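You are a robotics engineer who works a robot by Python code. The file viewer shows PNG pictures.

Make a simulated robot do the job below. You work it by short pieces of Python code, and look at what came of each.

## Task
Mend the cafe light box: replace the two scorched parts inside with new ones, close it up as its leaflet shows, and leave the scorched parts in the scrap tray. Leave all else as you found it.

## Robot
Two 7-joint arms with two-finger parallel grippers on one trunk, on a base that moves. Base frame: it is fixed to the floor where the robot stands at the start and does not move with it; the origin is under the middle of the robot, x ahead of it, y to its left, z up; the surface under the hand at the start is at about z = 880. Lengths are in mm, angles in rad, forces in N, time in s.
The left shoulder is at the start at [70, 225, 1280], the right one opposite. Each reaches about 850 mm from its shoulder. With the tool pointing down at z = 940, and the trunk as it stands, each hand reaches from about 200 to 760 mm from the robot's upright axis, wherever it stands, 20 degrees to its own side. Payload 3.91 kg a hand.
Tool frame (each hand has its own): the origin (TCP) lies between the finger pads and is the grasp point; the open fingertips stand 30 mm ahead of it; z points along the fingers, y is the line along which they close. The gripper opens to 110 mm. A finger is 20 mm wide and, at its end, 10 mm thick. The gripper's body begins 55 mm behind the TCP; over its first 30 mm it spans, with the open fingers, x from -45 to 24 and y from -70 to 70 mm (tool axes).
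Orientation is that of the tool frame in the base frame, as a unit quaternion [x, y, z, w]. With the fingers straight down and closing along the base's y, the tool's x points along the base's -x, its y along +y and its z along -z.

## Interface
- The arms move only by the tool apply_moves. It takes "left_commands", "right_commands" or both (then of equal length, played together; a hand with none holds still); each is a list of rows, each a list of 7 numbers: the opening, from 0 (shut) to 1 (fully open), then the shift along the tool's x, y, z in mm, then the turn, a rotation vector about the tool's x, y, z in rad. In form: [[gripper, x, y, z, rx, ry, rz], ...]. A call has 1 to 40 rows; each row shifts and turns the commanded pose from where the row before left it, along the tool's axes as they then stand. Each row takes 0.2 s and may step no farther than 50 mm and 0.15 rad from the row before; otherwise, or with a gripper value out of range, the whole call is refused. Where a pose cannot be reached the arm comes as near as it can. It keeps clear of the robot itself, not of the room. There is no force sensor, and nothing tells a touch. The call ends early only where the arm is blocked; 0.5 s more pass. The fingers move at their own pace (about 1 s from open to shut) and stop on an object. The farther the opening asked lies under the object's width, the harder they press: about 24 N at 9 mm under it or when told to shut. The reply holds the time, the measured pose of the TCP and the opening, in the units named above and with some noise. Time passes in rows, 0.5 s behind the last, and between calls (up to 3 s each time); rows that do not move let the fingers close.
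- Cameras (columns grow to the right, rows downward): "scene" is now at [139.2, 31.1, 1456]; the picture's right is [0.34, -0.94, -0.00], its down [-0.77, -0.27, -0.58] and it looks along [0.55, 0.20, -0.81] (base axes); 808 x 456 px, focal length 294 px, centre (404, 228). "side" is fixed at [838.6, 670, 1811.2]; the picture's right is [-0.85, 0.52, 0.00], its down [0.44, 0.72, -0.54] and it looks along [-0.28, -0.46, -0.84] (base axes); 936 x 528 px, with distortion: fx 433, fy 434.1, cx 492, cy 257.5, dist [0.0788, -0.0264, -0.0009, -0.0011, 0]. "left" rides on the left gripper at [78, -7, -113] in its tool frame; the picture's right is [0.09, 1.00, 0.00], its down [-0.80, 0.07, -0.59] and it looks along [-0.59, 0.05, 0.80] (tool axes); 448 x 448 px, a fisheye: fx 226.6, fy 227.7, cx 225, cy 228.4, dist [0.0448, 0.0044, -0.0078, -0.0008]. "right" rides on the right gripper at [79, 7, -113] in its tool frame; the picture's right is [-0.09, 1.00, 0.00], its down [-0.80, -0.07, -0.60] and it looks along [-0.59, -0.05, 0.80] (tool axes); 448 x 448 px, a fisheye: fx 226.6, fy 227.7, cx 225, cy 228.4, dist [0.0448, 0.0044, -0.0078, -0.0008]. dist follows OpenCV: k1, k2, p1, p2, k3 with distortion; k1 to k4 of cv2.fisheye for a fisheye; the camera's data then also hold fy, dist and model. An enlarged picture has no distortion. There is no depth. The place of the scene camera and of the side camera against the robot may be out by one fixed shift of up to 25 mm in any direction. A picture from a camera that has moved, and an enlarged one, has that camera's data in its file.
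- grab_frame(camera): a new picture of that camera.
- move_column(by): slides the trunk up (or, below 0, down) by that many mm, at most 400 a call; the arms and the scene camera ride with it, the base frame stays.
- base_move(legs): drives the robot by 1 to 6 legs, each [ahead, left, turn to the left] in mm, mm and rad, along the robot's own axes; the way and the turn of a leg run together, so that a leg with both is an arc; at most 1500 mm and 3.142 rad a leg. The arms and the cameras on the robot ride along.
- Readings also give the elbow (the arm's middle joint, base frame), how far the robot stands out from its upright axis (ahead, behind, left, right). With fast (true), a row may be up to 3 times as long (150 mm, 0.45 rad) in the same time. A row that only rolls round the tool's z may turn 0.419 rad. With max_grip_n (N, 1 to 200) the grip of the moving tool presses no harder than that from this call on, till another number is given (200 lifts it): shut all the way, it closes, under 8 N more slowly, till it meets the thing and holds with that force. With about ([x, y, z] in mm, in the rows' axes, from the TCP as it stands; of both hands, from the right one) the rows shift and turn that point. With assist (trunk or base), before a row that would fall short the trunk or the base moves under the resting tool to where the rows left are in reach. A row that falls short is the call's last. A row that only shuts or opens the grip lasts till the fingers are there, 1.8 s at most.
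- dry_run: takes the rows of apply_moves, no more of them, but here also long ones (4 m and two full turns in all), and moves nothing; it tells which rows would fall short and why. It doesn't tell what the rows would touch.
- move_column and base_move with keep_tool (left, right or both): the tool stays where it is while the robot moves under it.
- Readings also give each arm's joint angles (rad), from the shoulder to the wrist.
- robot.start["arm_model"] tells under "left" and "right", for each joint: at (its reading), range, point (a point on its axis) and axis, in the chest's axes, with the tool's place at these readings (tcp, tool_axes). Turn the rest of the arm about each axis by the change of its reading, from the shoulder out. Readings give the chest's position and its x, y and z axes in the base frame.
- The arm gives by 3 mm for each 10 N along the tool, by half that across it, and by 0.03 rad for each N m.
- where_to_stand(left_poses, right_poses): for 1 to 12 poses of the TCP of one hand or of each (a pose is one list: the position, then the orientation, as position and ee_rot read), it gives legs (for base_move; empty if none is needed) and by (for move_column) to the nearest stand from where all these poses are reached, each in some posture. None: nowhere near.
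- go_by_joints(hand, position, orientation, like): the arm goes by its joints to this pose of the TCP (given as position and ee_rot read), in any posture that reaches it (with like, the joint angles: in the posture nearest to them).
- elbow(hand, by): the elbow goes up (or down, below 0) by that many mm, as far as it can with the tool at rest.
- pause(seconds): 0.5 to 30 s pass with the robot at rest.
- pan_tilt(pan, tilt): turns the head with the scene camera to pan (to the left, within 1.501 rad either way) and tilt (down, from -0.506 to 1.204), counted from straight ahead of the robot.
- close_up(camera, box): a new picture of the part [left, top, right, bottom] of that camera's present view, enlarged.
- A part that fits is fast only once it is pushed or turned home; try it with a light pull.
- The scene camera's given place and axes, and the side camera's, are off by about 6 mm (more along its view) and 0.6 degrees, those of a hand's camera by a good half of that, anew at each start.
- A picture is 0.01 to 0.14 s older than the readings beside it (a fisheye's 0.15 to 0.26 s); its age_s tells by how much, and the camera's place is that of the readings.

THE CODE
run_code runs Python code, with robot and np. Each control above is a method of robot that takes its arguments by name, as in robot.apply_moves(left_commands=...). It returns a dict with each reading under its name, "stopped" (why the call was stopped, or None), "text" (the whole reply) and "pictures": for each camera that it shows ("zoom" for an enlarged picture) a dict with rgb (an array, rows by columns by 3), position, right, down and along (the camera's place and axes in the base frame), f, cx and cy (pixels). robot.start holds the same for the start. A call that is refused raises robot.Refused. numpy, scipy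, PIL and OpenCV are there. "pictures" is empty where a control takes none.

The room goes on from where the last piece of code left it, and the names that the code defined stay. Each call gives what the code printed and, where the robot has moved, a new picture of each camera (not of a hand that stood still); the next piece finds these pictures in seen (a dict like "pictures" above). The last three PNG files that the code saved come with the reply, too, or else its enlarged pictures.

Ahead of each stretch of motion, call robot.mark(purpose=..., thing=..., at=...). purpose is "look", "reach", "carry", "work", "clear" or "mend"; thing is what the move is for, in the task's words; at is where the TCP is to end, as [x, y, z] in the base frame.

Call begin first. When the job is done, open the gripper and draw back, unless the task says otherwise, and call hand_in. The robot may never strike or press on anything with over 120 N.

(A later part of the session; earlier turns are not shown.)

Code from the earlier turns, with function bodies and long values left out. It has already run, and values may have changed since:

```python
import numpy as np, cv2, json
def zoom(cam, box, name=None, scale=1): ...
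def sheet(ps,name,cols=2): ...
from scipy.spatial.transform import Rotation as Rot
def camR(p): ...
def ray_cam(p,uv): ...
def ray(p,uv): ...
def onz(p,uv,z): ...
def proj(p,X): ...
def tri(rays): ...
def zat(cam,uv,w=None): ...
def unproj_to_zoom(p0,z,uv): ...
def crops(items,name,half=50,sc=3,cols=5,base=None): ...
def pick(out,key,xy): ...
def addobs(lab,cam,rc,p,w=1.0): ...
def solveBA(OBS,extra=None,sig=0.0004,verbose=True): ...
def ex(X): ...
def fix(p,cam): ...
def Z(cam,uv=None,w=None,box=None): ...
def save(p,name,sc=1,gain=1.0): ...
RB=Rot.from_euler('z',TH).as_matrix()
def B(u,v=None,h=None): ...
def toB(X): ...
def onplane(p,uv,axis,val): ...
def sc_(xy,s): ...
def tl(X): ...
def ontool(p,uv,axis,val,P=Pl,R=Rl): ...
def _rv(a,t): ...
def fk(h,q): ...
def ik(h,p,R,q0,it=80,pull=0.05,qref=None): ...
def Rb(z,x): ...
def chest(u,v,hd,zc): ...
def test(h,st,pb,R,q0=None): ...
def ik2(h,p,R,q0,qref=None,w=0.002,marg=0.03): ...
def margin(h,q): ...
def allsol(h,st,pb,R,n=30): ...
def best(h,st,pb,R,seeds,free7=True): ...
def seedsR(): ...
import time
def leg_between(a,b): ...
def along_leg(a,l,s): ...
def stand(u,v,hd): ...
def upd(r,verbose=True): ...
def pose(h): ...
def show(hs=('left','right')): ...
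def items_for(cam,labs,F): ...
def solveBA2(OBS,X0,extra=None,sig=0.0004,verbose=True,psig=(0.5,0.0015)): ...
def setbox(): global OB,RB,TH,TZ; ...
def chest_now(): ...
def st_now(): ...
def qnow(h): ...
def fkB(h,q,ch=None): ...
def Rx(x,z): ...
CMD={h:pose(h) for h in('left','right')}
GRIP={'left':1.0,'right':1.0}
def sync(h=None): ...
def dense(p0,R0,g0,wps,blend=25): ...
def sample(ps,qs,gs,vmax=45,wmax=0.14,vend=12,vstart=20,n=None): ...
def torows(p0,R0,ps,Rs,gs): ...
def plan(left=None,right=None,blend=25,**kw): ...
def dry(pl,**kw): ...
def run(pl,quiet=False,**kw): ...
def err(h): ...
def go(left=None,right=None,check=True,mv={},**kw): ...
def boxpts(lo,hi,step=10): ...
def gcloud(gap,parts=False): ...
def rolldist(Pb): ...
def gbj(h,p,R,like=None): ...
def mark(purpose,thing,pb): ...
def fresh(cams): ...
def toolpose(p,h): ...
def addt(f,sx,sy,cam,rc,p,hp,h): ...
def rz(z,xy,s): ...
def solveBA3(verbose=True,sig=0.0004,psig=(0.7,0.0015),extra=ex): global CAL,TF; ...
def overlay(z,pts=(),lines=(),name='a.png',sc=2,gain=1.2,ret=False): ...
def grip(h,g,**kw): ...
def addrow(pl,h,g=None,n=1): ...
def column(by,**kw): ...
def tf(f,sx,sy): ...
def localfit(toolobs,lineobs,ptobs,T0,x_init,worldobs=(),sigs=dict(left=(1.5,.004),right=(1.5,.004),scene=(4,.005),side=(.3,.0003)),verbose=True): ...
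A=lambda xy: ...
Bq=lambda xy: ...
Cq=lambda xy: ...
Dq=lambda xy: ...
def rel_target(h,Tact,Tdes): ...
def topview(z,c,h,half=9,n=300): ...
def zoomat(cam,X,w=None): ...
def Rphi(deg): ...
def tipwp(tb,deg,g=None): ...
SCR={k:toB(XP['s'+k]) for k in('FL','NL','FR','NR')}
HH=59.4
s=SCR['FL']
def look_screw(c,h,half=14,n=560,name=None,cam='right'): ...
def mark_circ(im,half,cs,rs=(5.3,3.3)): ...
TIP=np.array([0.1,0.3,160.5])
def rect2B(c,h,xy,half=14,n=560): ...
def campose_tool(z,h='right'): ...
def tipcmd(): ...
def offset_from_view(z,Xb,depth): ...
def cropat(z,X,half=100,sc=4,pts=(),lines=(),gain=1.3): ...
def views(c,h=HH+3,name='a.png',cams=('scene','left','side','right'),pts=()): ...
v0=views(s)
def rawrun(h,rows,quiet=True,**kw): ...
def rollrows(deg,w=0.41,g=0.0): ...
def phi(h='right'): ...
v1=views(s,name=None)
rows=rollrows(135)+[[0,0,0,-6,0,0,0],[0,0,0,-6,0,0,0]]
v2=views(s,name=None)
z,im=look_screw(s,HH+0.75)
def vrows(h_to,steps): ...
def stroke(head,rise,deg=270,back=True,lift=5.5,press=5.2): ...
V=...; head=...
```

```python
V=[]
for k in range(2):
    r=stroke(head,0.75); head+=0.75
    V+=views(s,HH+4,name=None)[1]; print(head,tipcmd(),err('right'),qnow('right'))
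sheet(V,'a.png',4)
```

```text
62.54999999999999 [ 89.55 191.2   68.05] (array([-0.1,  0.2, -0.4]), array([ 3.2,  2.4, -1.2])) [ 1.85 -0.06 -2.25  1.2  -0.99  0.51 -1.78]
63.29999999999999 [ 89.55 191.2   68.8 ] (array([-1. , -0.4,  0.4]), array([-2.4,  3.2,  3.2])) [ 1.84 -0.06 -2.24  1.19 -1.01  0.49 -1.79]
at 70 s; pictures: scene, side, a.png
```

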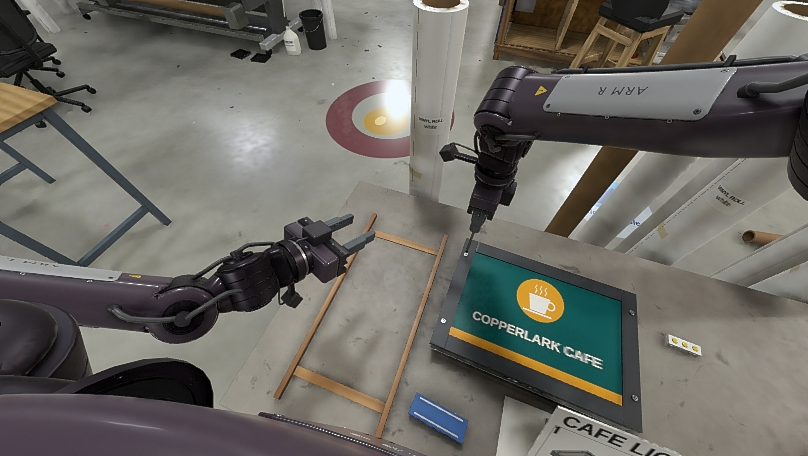

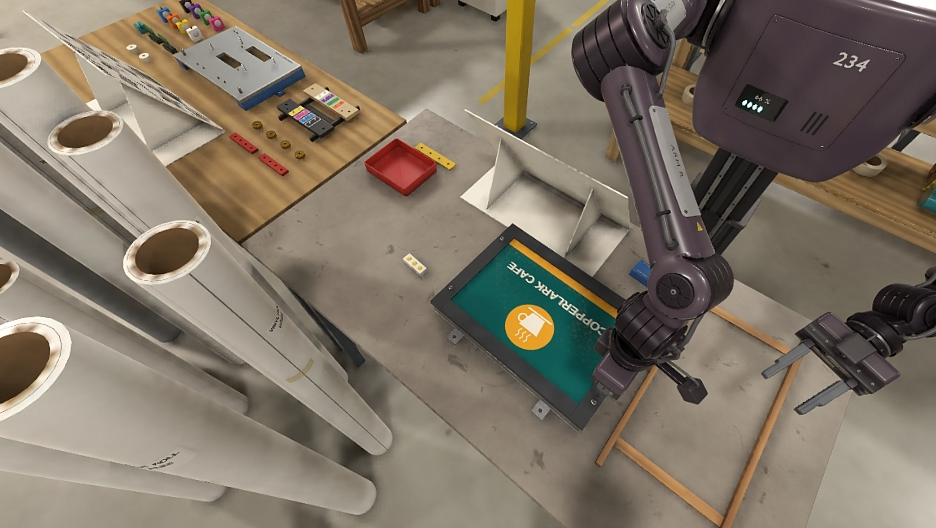

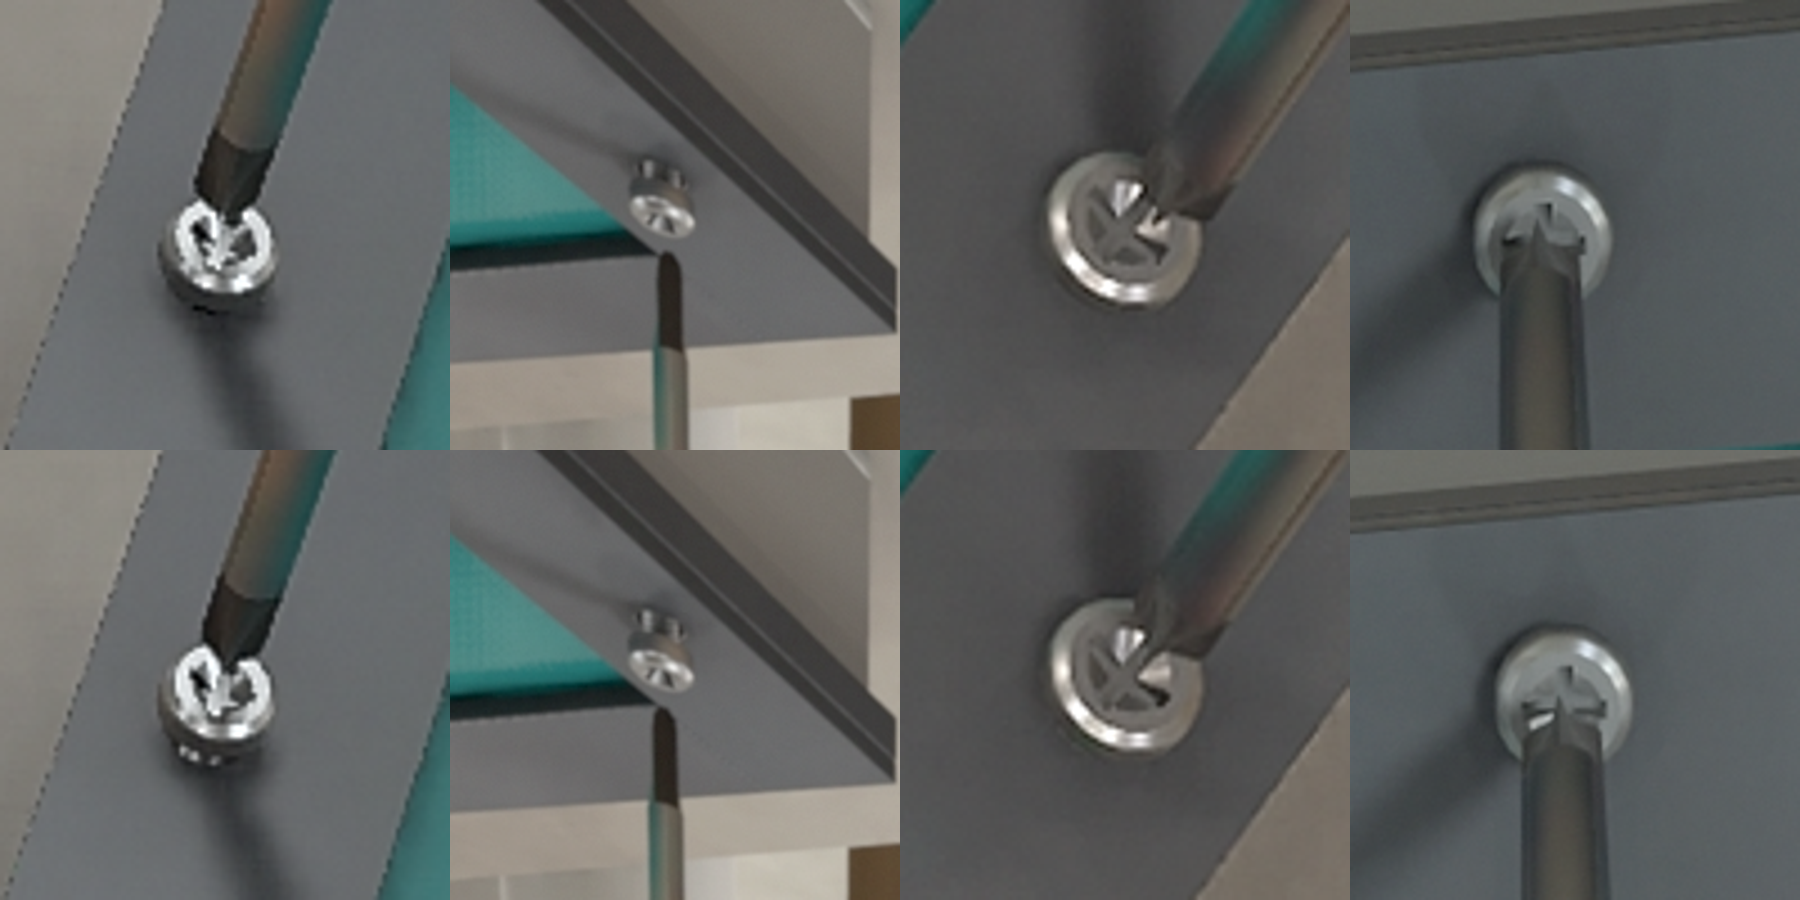

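```python
V=[]
r=stroke(head,0.75,lift=6.5); head+=0.75
V+=views(s,HH+5,name=None)[1]; print(head,tipcmd(),err('right'),qnow('right'))
sheet(V,'a.png',4)
```

```text
64.04999999999998 [ 89.55 191.2   70.55] (array([ 0.4, -0.7,  1.9]), array([-4. ,  2. ,  1.6])) [ 1.83 -0.06 -2.23  1.18 -1.03  0.49 -1.8 ]
at 77 s; pictures: scene, side, a.png
```

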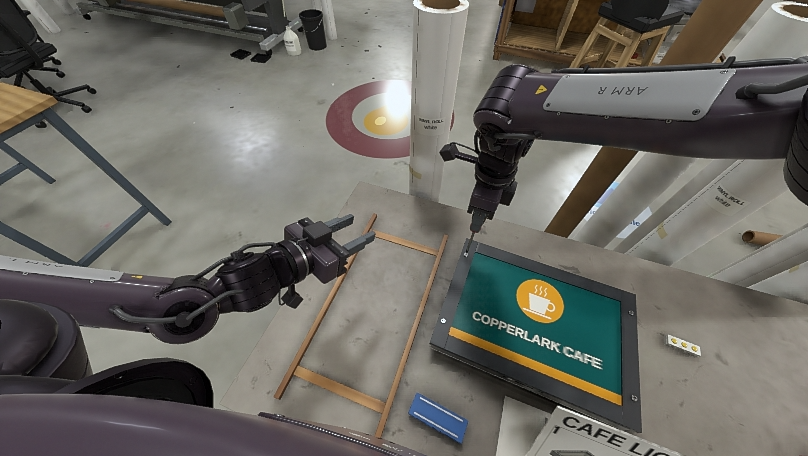

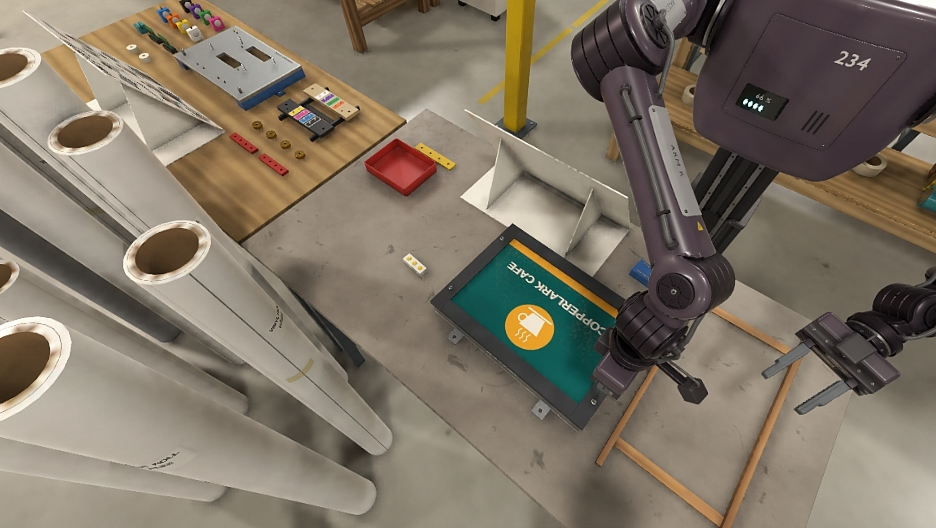

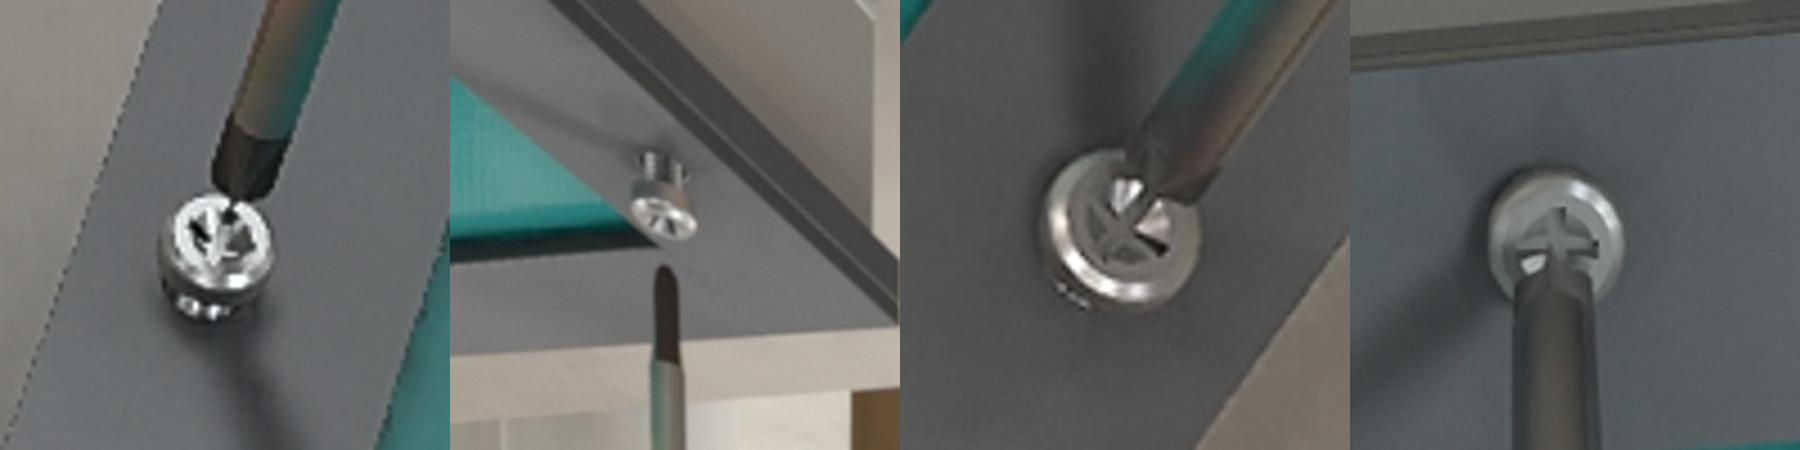

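```python
def sidecrop(c,h=HH+3,hf=32,sc=14):
    X=B(c[0],c[1],h); zz=zoomat('side',X)
    lines=[[B(c[0],c[1],hh)+RB@[0,d,0] for d in(-7,-5.5)] for hh in np.arange(HH,HH+8.1,1)]
    return cropat(zz,X,hf,sc,[B(c[0],c[1],HH+k) for k in(0,4,8)])[1]
s1=sidecrop(s)
r=stroke(head,0.75,lift=6.5); head+=0.75
V2=views(s,HH+5,name=None)[1]; print(head,tipcmd(),err('right'),qnow('right'))
sheet(V+V2,'a.png',4); sheet([s1,sidecrop(s)],'b.png')
```

```text
64.79999999999998 [ 89.55 191.2   71.3 ] (array([0.1, 0.1, 0.6]), array([0.4, 2.8, 3.2])) [ 1.87 -0.07 -2.27  1.2  -0.98  0.52 -1.77]
at 83 s; pictures: scene, side, a.png, b.png
```

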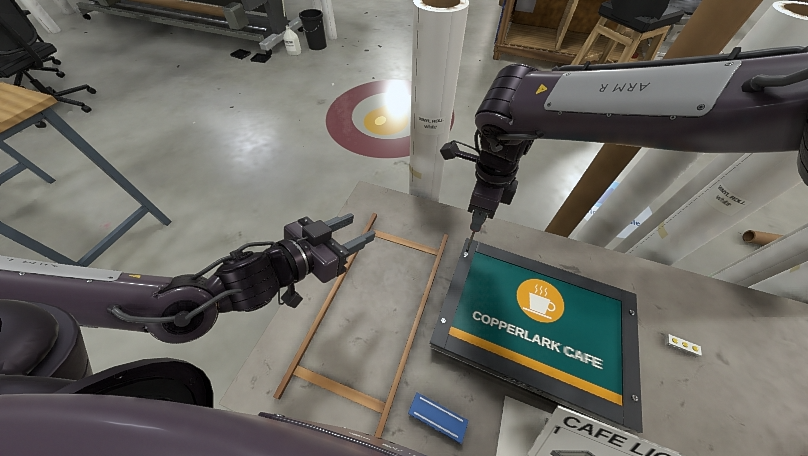

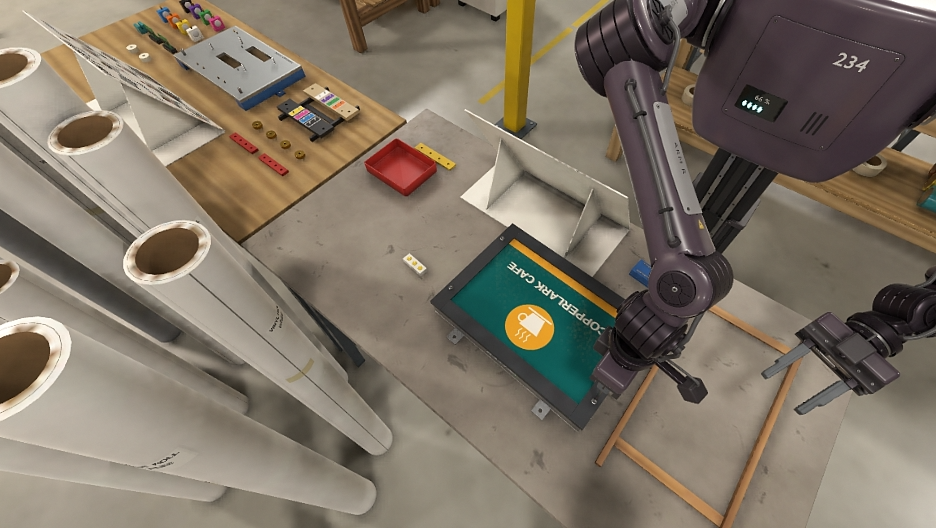

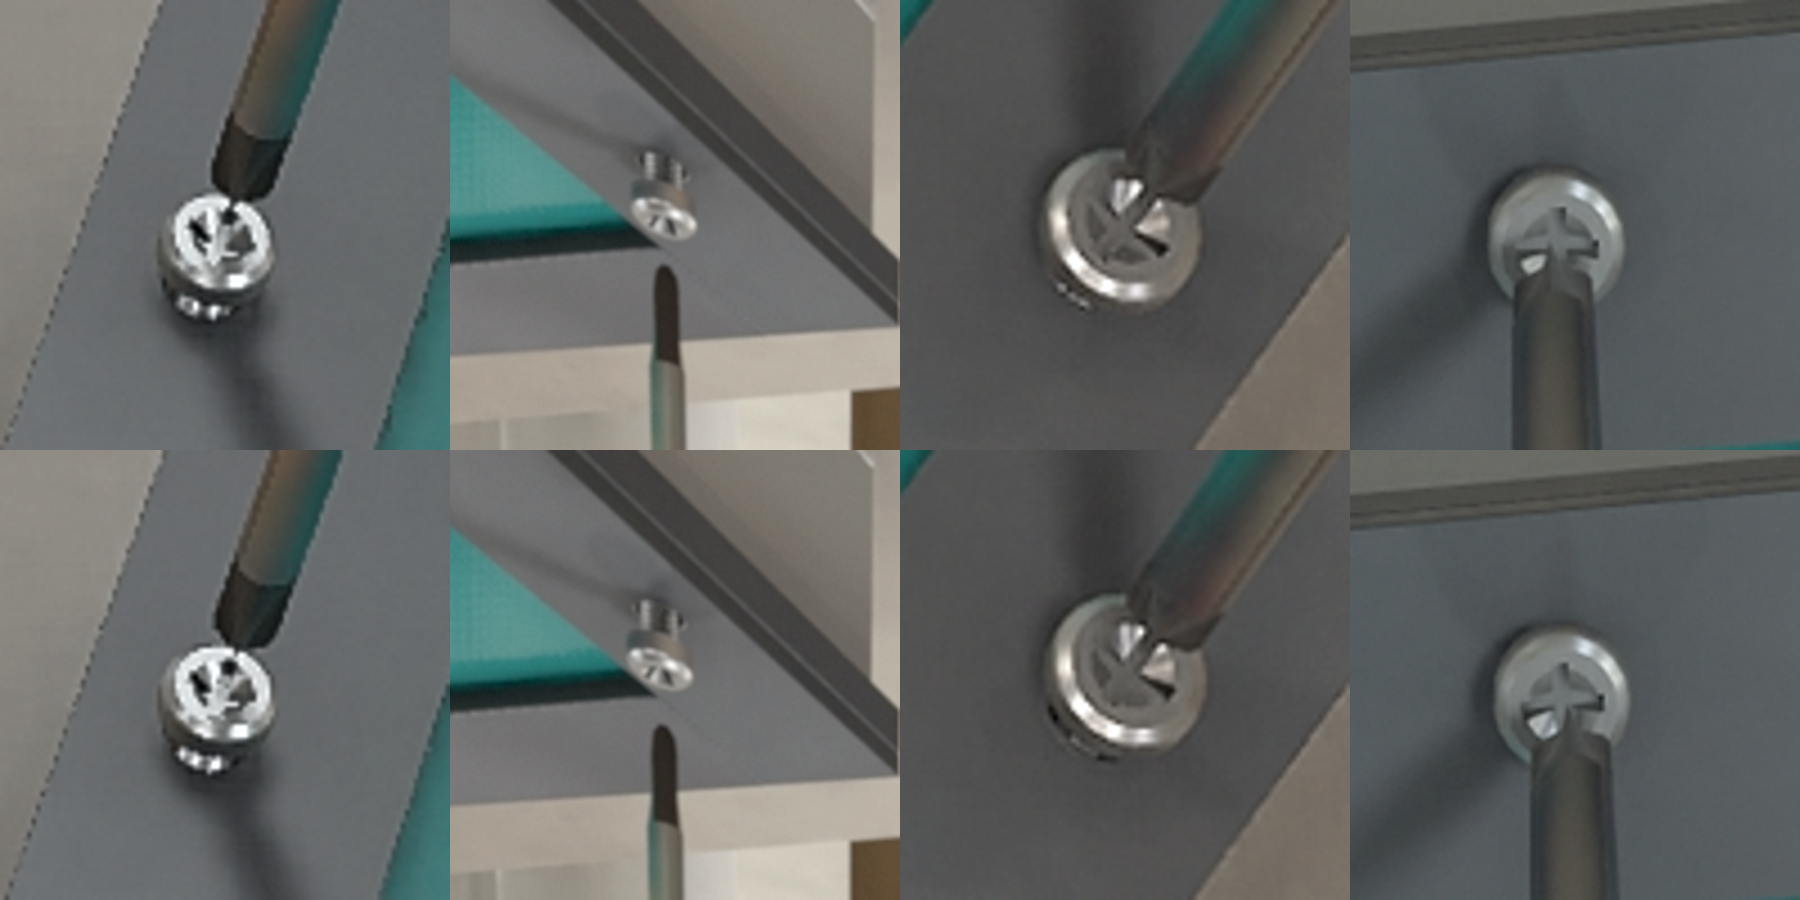

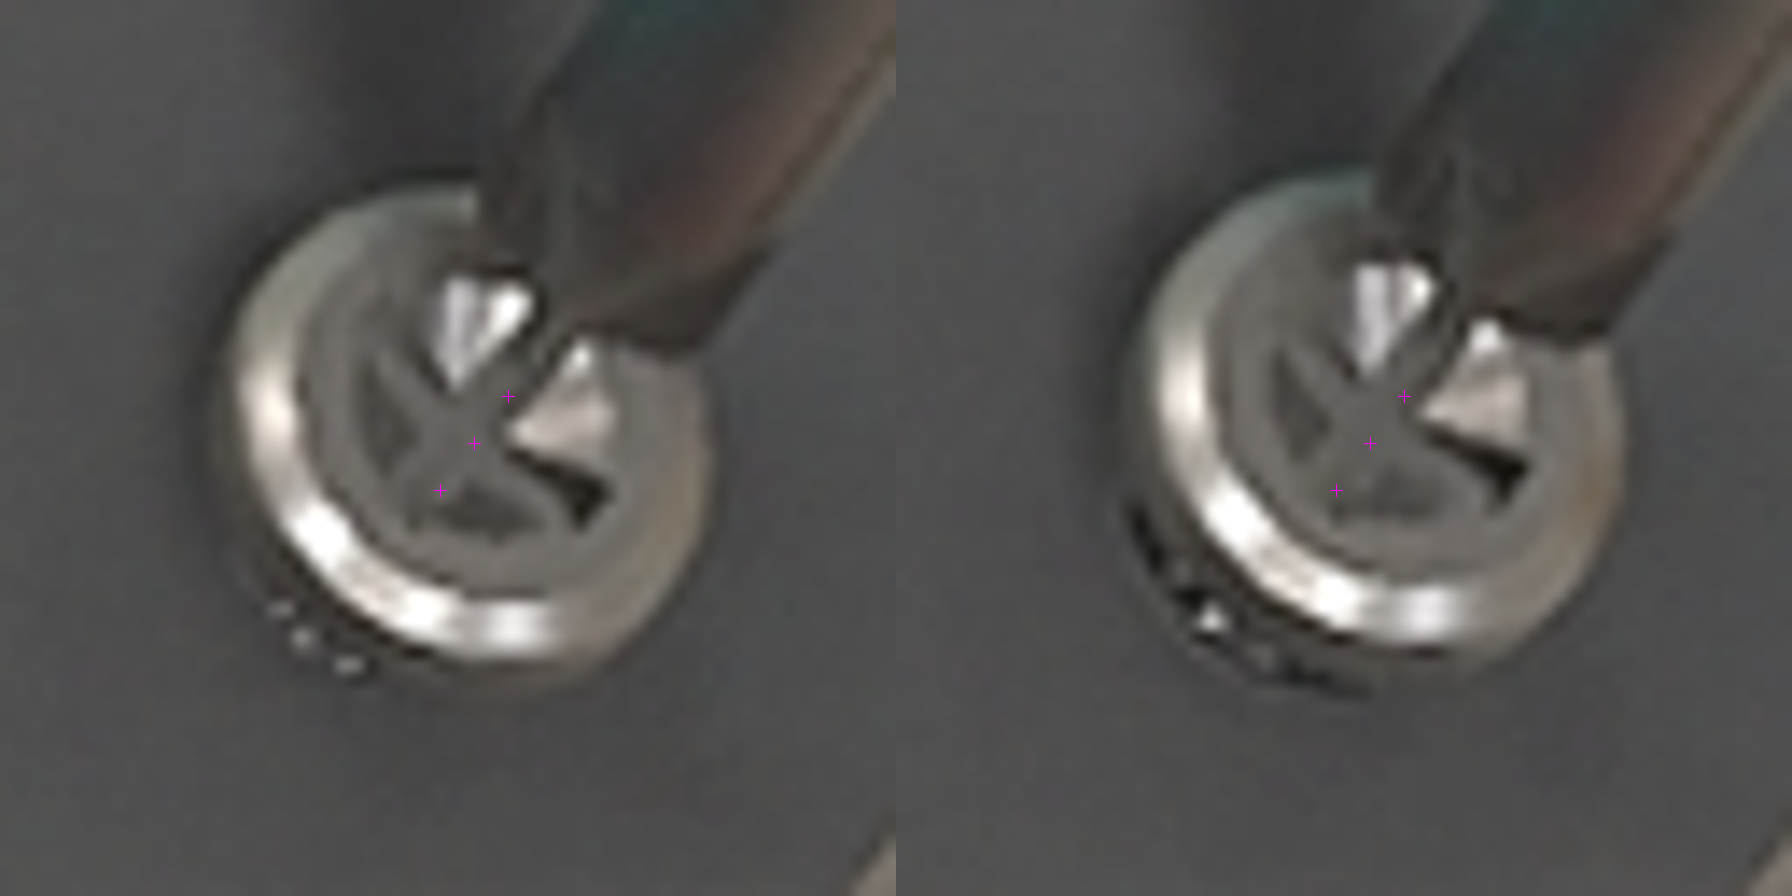

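```python
s2=sidecrop(s)
r=stroke(head,0.75,lift=6.5,press=4.8); head+=0.75
V3=views(s,HH+5,name=None)[1]; print(head,tipcmd(),err('right'),qnow('right'))
sheet(V2+V3,'a.png',4); sheet([s2,sidecrop(s)],'b.png')
```

```text
65.54999999999998 [ 89.55 191.2   72.05] (array([ 0.2,  0.6, -0.1]), array([-0.8,  4.4,  3.2])) [ 1.85 -0.06 -2.24  1.19 -1.01  0.5  -1.79]
at 89 s; pictures: scene, side, a.png, b.png
```

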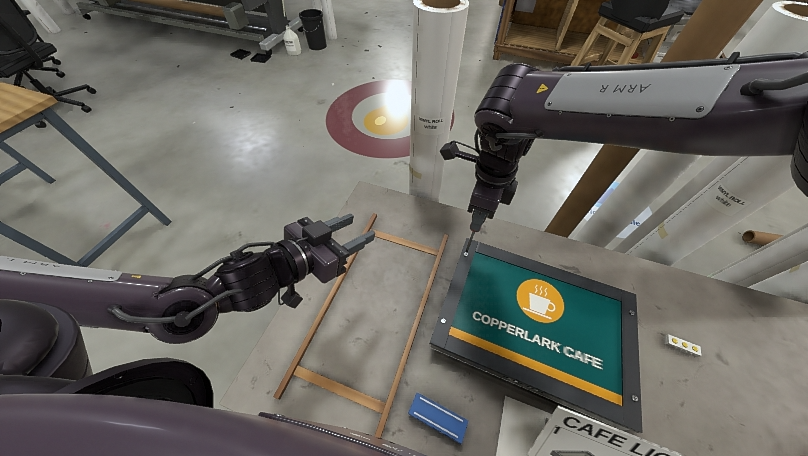

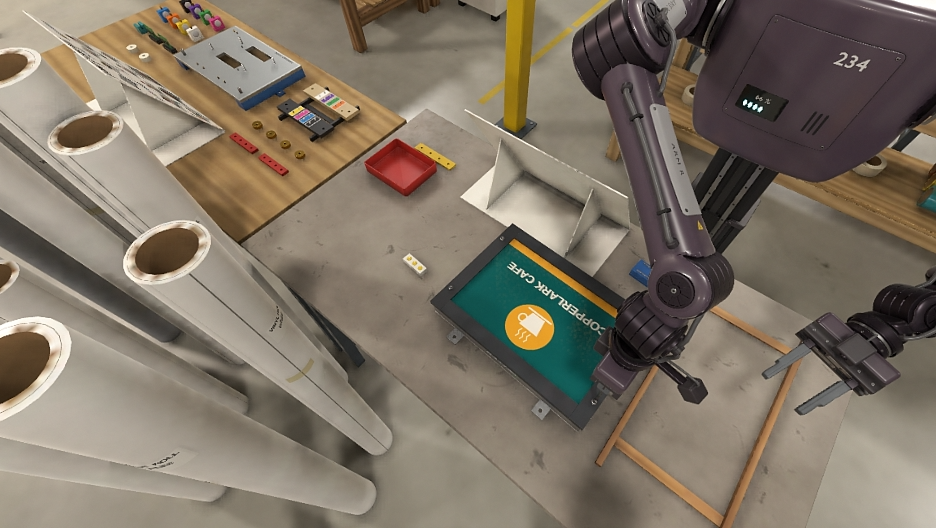

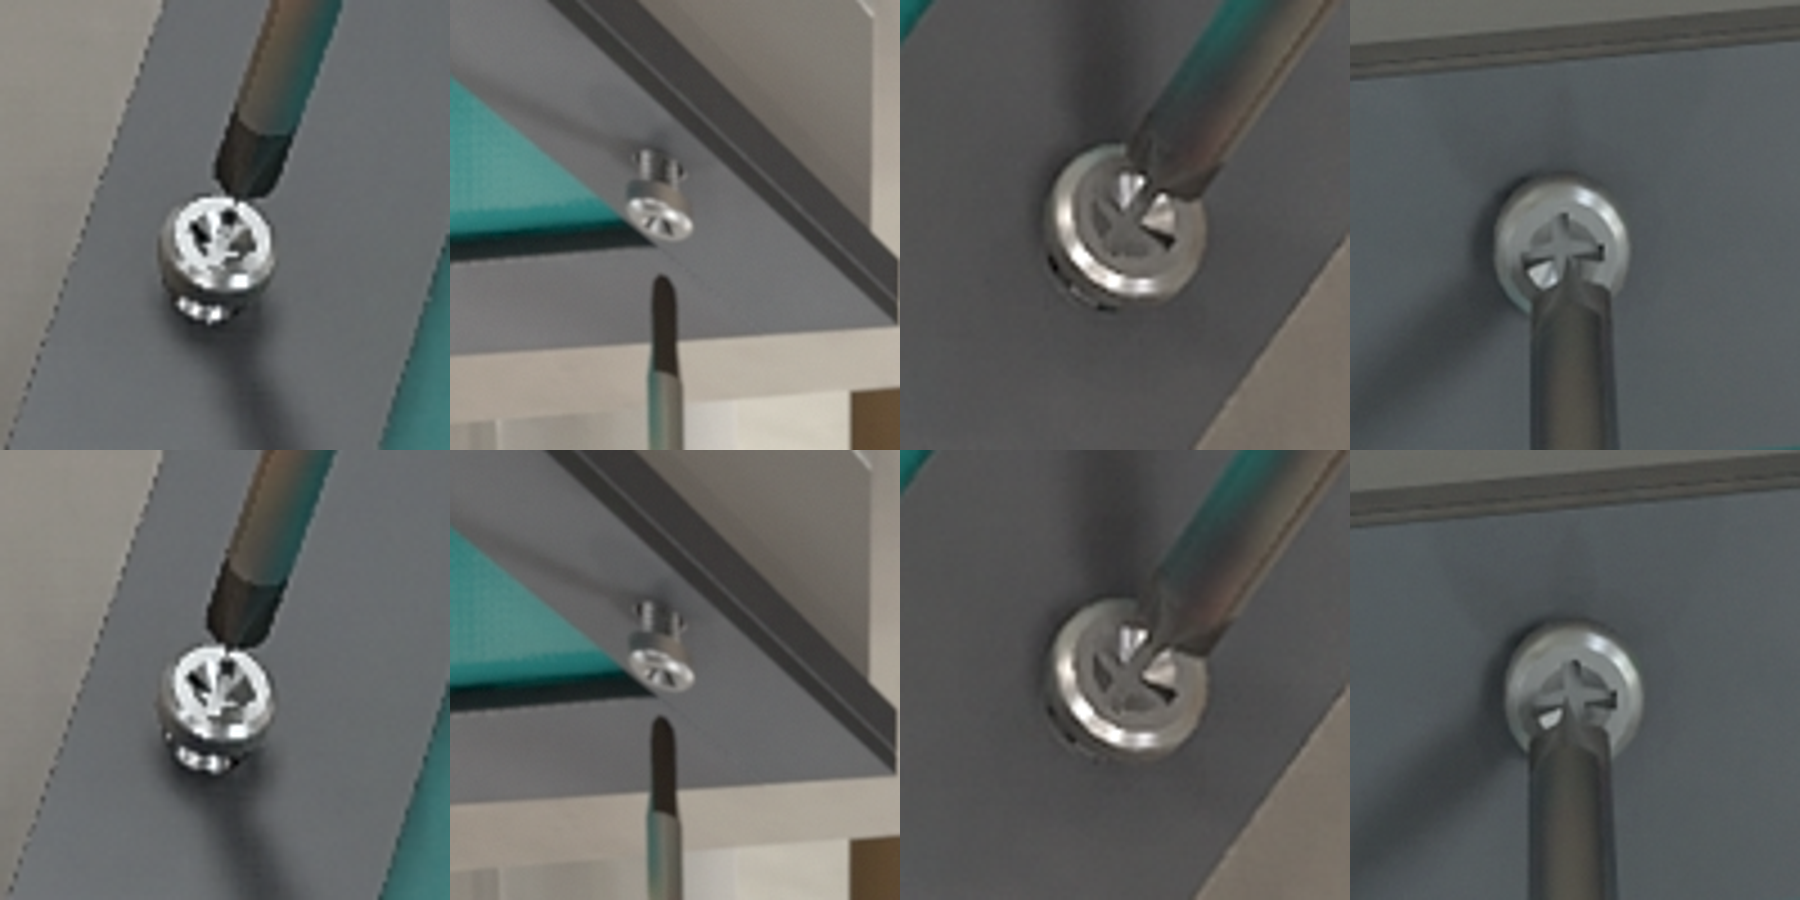

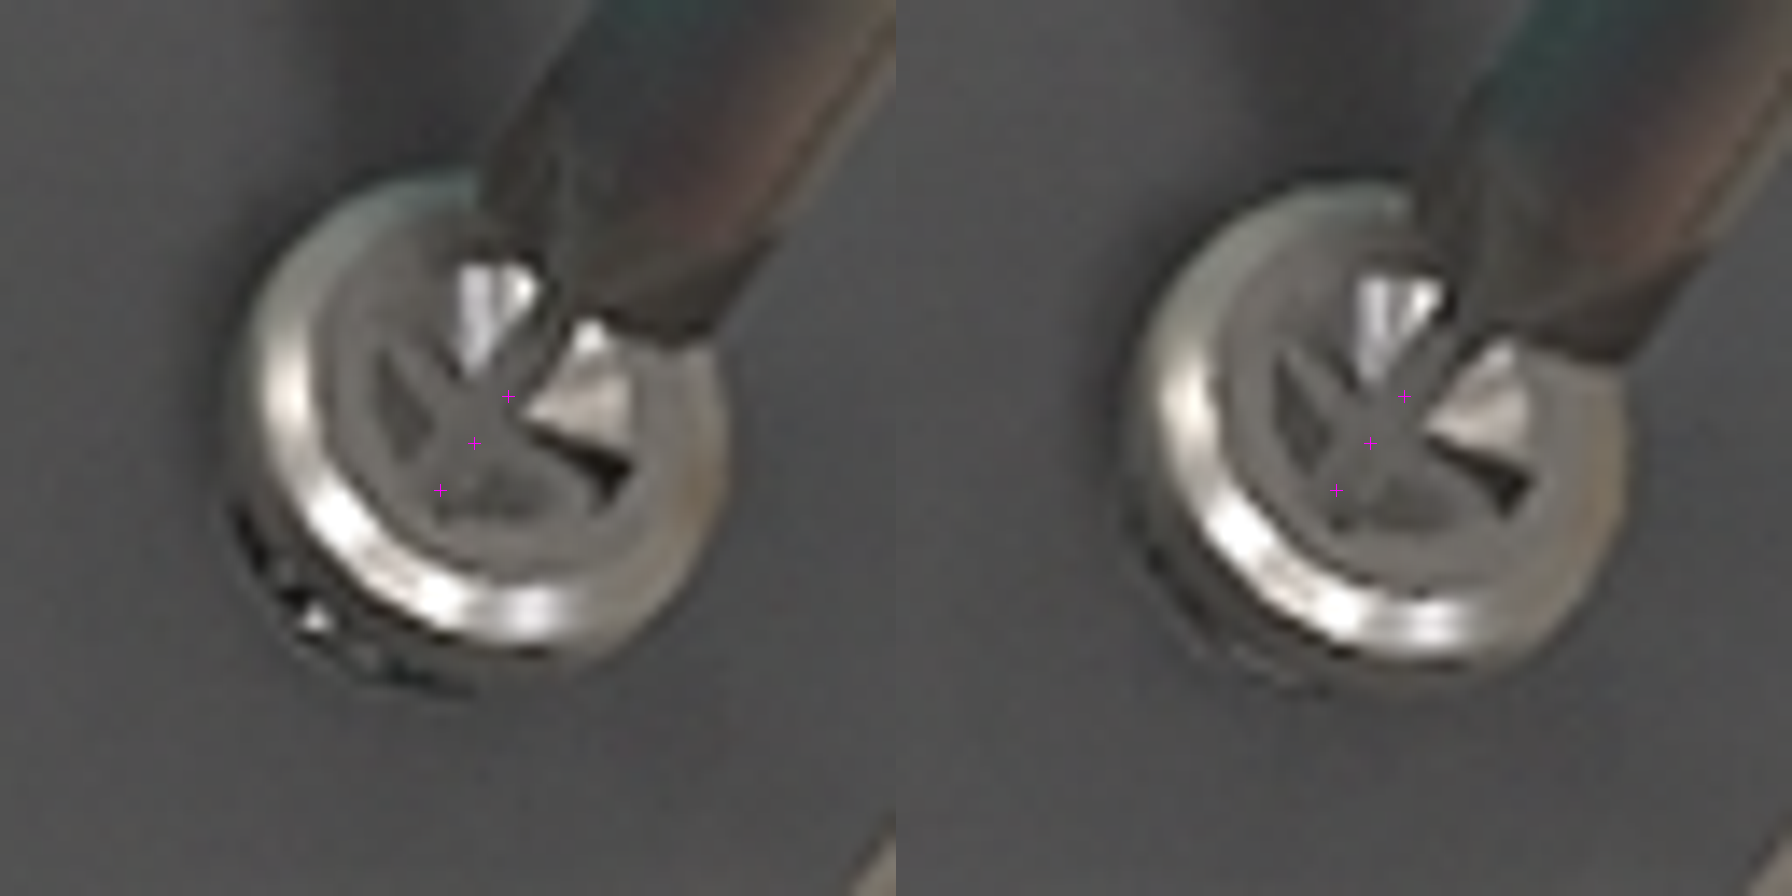

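```python
def settle(pl,n=2): return addrow(pl,None,None,n)
def hover_look(c,h,dist,name='a.png'):
    z,im=look_screw(c,h); 
    zs,out=views(c,h+dist*0.4,name=None,cams=('scene','left','side'))
    sheet([mark_circ(im,14,[])]+out,name,4); return z
s=SCR['NL']
mark('reach','near-left screw',[s[0],s[1],HH+TIP[2]])
pl=plan(right=[tipwp([80,191.5,HH+38],80),tipwp([0,191.5,HH+45],0),tipwp([s[0]-0.8,s[1]-0.8,HH+28],-90)],blend=25)
if dry(pl): r=run(settle(pl))
z=hover_look(s,HH,28)
```

```text
dry 25 rows: every row is in reach
right err (array([ 0.3, -0.4, -1.3]), array([-0.9, -5.6,  1.6]))
right tcp [-90.36 190.85 246.62] z [ 0.01 -0.   -1.  ] x [ 0. -1.  0.] gap 31.5 q [ 1.8   0.16 -1.89  1.88 -1.23  0.12  1.76] elbow [-83. -84. 604.]
base [-462.18  151.7 ] 0.054 chest [50.4, 383.4, 1421.3] t 94.9
at 95 s; pictures: scene, right, side
```

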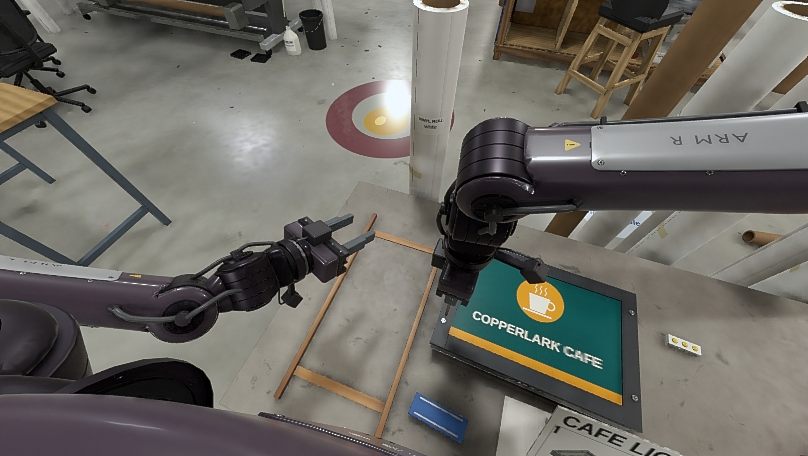

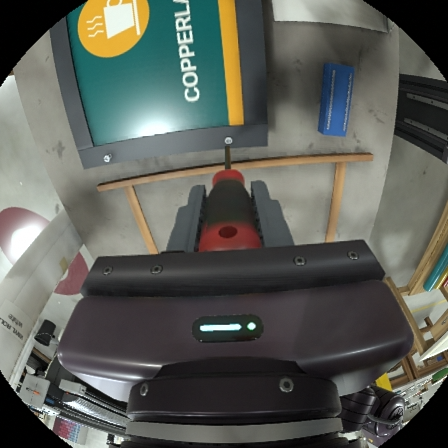

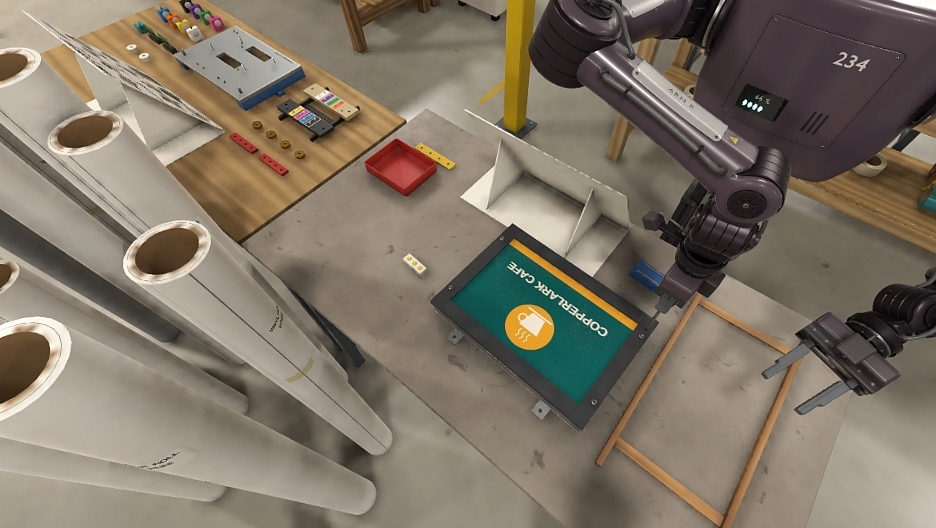

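```python
import os; print(os.getcwd(),os.path.getmtime('a.png'),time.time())
z=hover_look(s,HH,28,'h1.png')
```

```text
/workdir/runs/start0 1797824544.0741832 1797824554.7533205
at 95 s; pictures: none, as the robot has not moved
```

```python
def hover_look(c,h,dist,name='a.png'):
    z,im=look_screw(c,h); 
    zs,out=views(c,h+dist*0.4,name=None,cams=('scene','side'))
    sheet([mark_circ(im,14,[])]+out,name,3); return z
z=hover_look(s,HH,28)
```

```text
at 95 s; pictures: a.png
```

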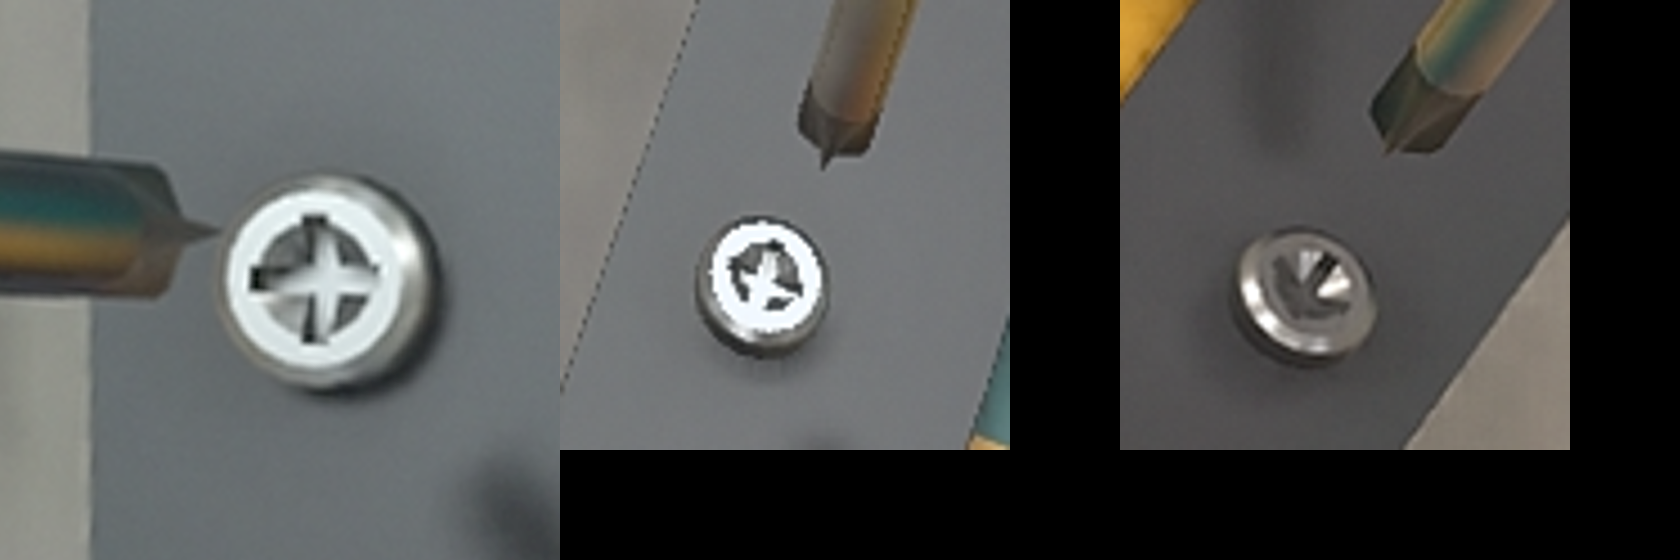

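```python
def aim_from(z,c,h,scr_xy,peak_xy,dist):
    global TIP
    Pk,_=offset_from_view(z,rect2B(c,h,peak_xy),TIP[2]-5)
    P,aim=offset_from_view(z,rect2B(c,h,scr_xy),TIP[2]+dist)
    tipnow=np.array([Pk[0]-3.0,Pk[1]-0.05]); print('tip in tool',tipnow,'screw in tool',P,'aim',aim,'nominal',c)
    TIP=np.r_[tipnow,TIP[2]]
    return aim
aim=aim_from(z,s,HH,(315,279),(222,231),28)
def seat(aim,head,deg,press=5.2):
    return go(right=[tipwp([aim[0],aim[1],head+12],deg),tipwp([aim[0],aim[1],head-press],deg)],vmax=12,vend=2.5,blend=5,mv=dict(quiet=True))
mark('work','near-left screw',[aim[0],aim[1],54.5+TIP[2]])
r=seat(aim,HH,-90); print(err('right'))
V=views(s,name=None,cams=('scene','side','right'))[1]; sheet(V,'a.png',3)
print(robot.dry_run(right_commands=rollrows(270))['text'])
```

```text
tip in tool [ 0.58 -0.13] screw in tool [ -0.98   1.81 188.5 ] aim [-92.47 192.26  59.4 ] nominal [-90.16 191.97  59.48]
(array([0.6, 0.6, 2.7]), array([-2.5, -6.8,  1.6]))
every row is in reach
at 96 s; pictures: scene, right, side, a.png
```

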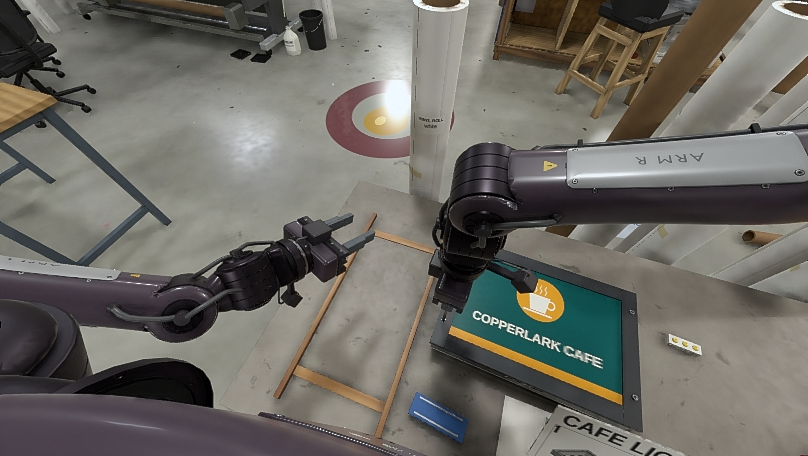

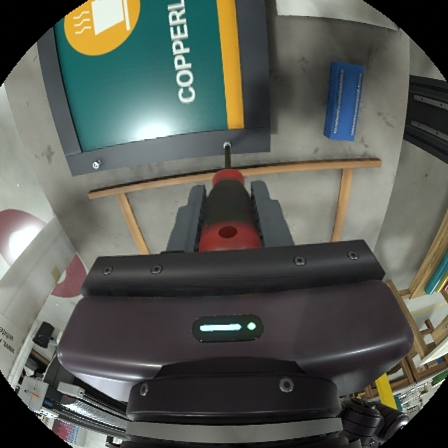

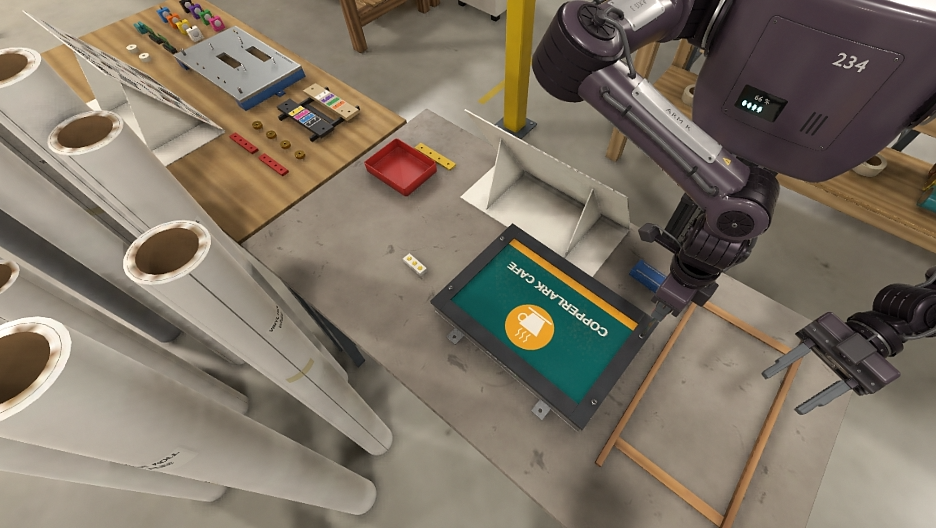

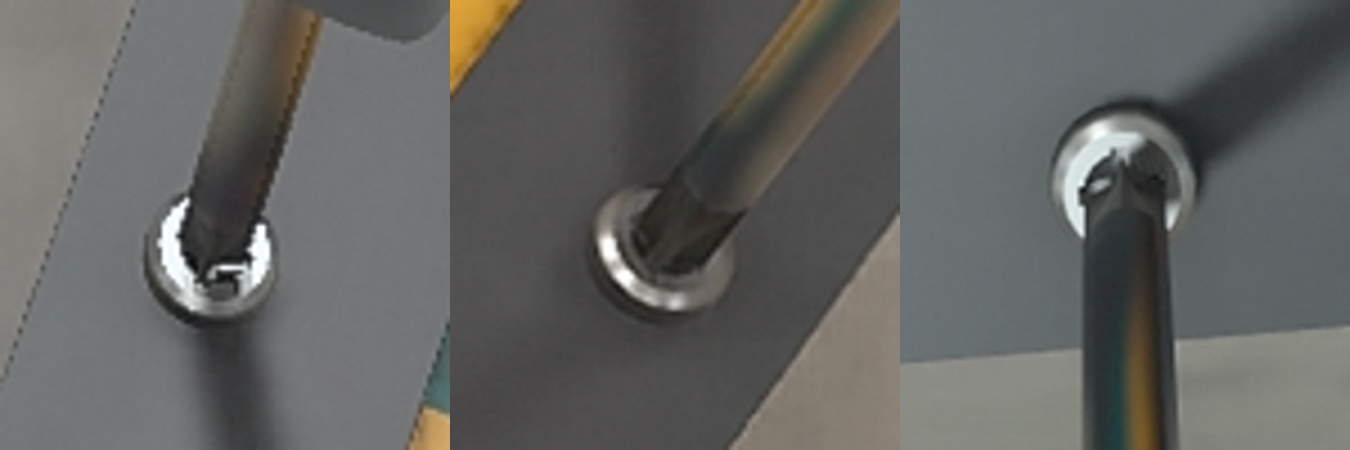

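```python
def first_stroke(rise=0.75,press=5.2,lift=5.5):
    up=press+rise+lift
    return rawrun('right',rollrows(270)+[[0,0,0,0,0,0,0],[0,0,0,-up*.5,0,0,0],[0,0,0,-up*.5,0,0,0]])
def headcrop(c,hf=40,sc=6):
    X=B(c[0],c[1],HH+3); out=[]
    for cam in('side','scene'):
        zz=zoomat(cam,X); out.append(cropat(zz,X,hf,sc,[B(c[0],c[1],HH+k) for k in(0,5)] if cam=='side' else [])[1])
    return out
r=first_stroke(); head=HH+0.75; V=headcrop(s); print(qnow('right'))
for k in range(2):
    if not r.get('stopped'): r=stroke(head,0.75); head+=0.75; V+=headcrop(s); print(head,err('right'),qnow('right'))
sheet(V[0::2]+V[1::2],'a.png',3)
```

```text
[ 2.21 -0.13 -2.35  1.94 -0.58  0.33 -2.68]
60.9 (array([-1.5, -0.3, -0.1]), array([ 0.6,  4. , -3.9])) [ 2.21 -0.13 -2.36  1.94 -0.57  0.33 -2.68]
61.65 (array([-0.7, -0.1, -0.6]), array([0.3, 2. , 2.3])) [ 2.22 -0.13 -2.36  1.94 -0.57  0.34 -2.68]
at 113 s; pictures: scene, right, side, a.png
```

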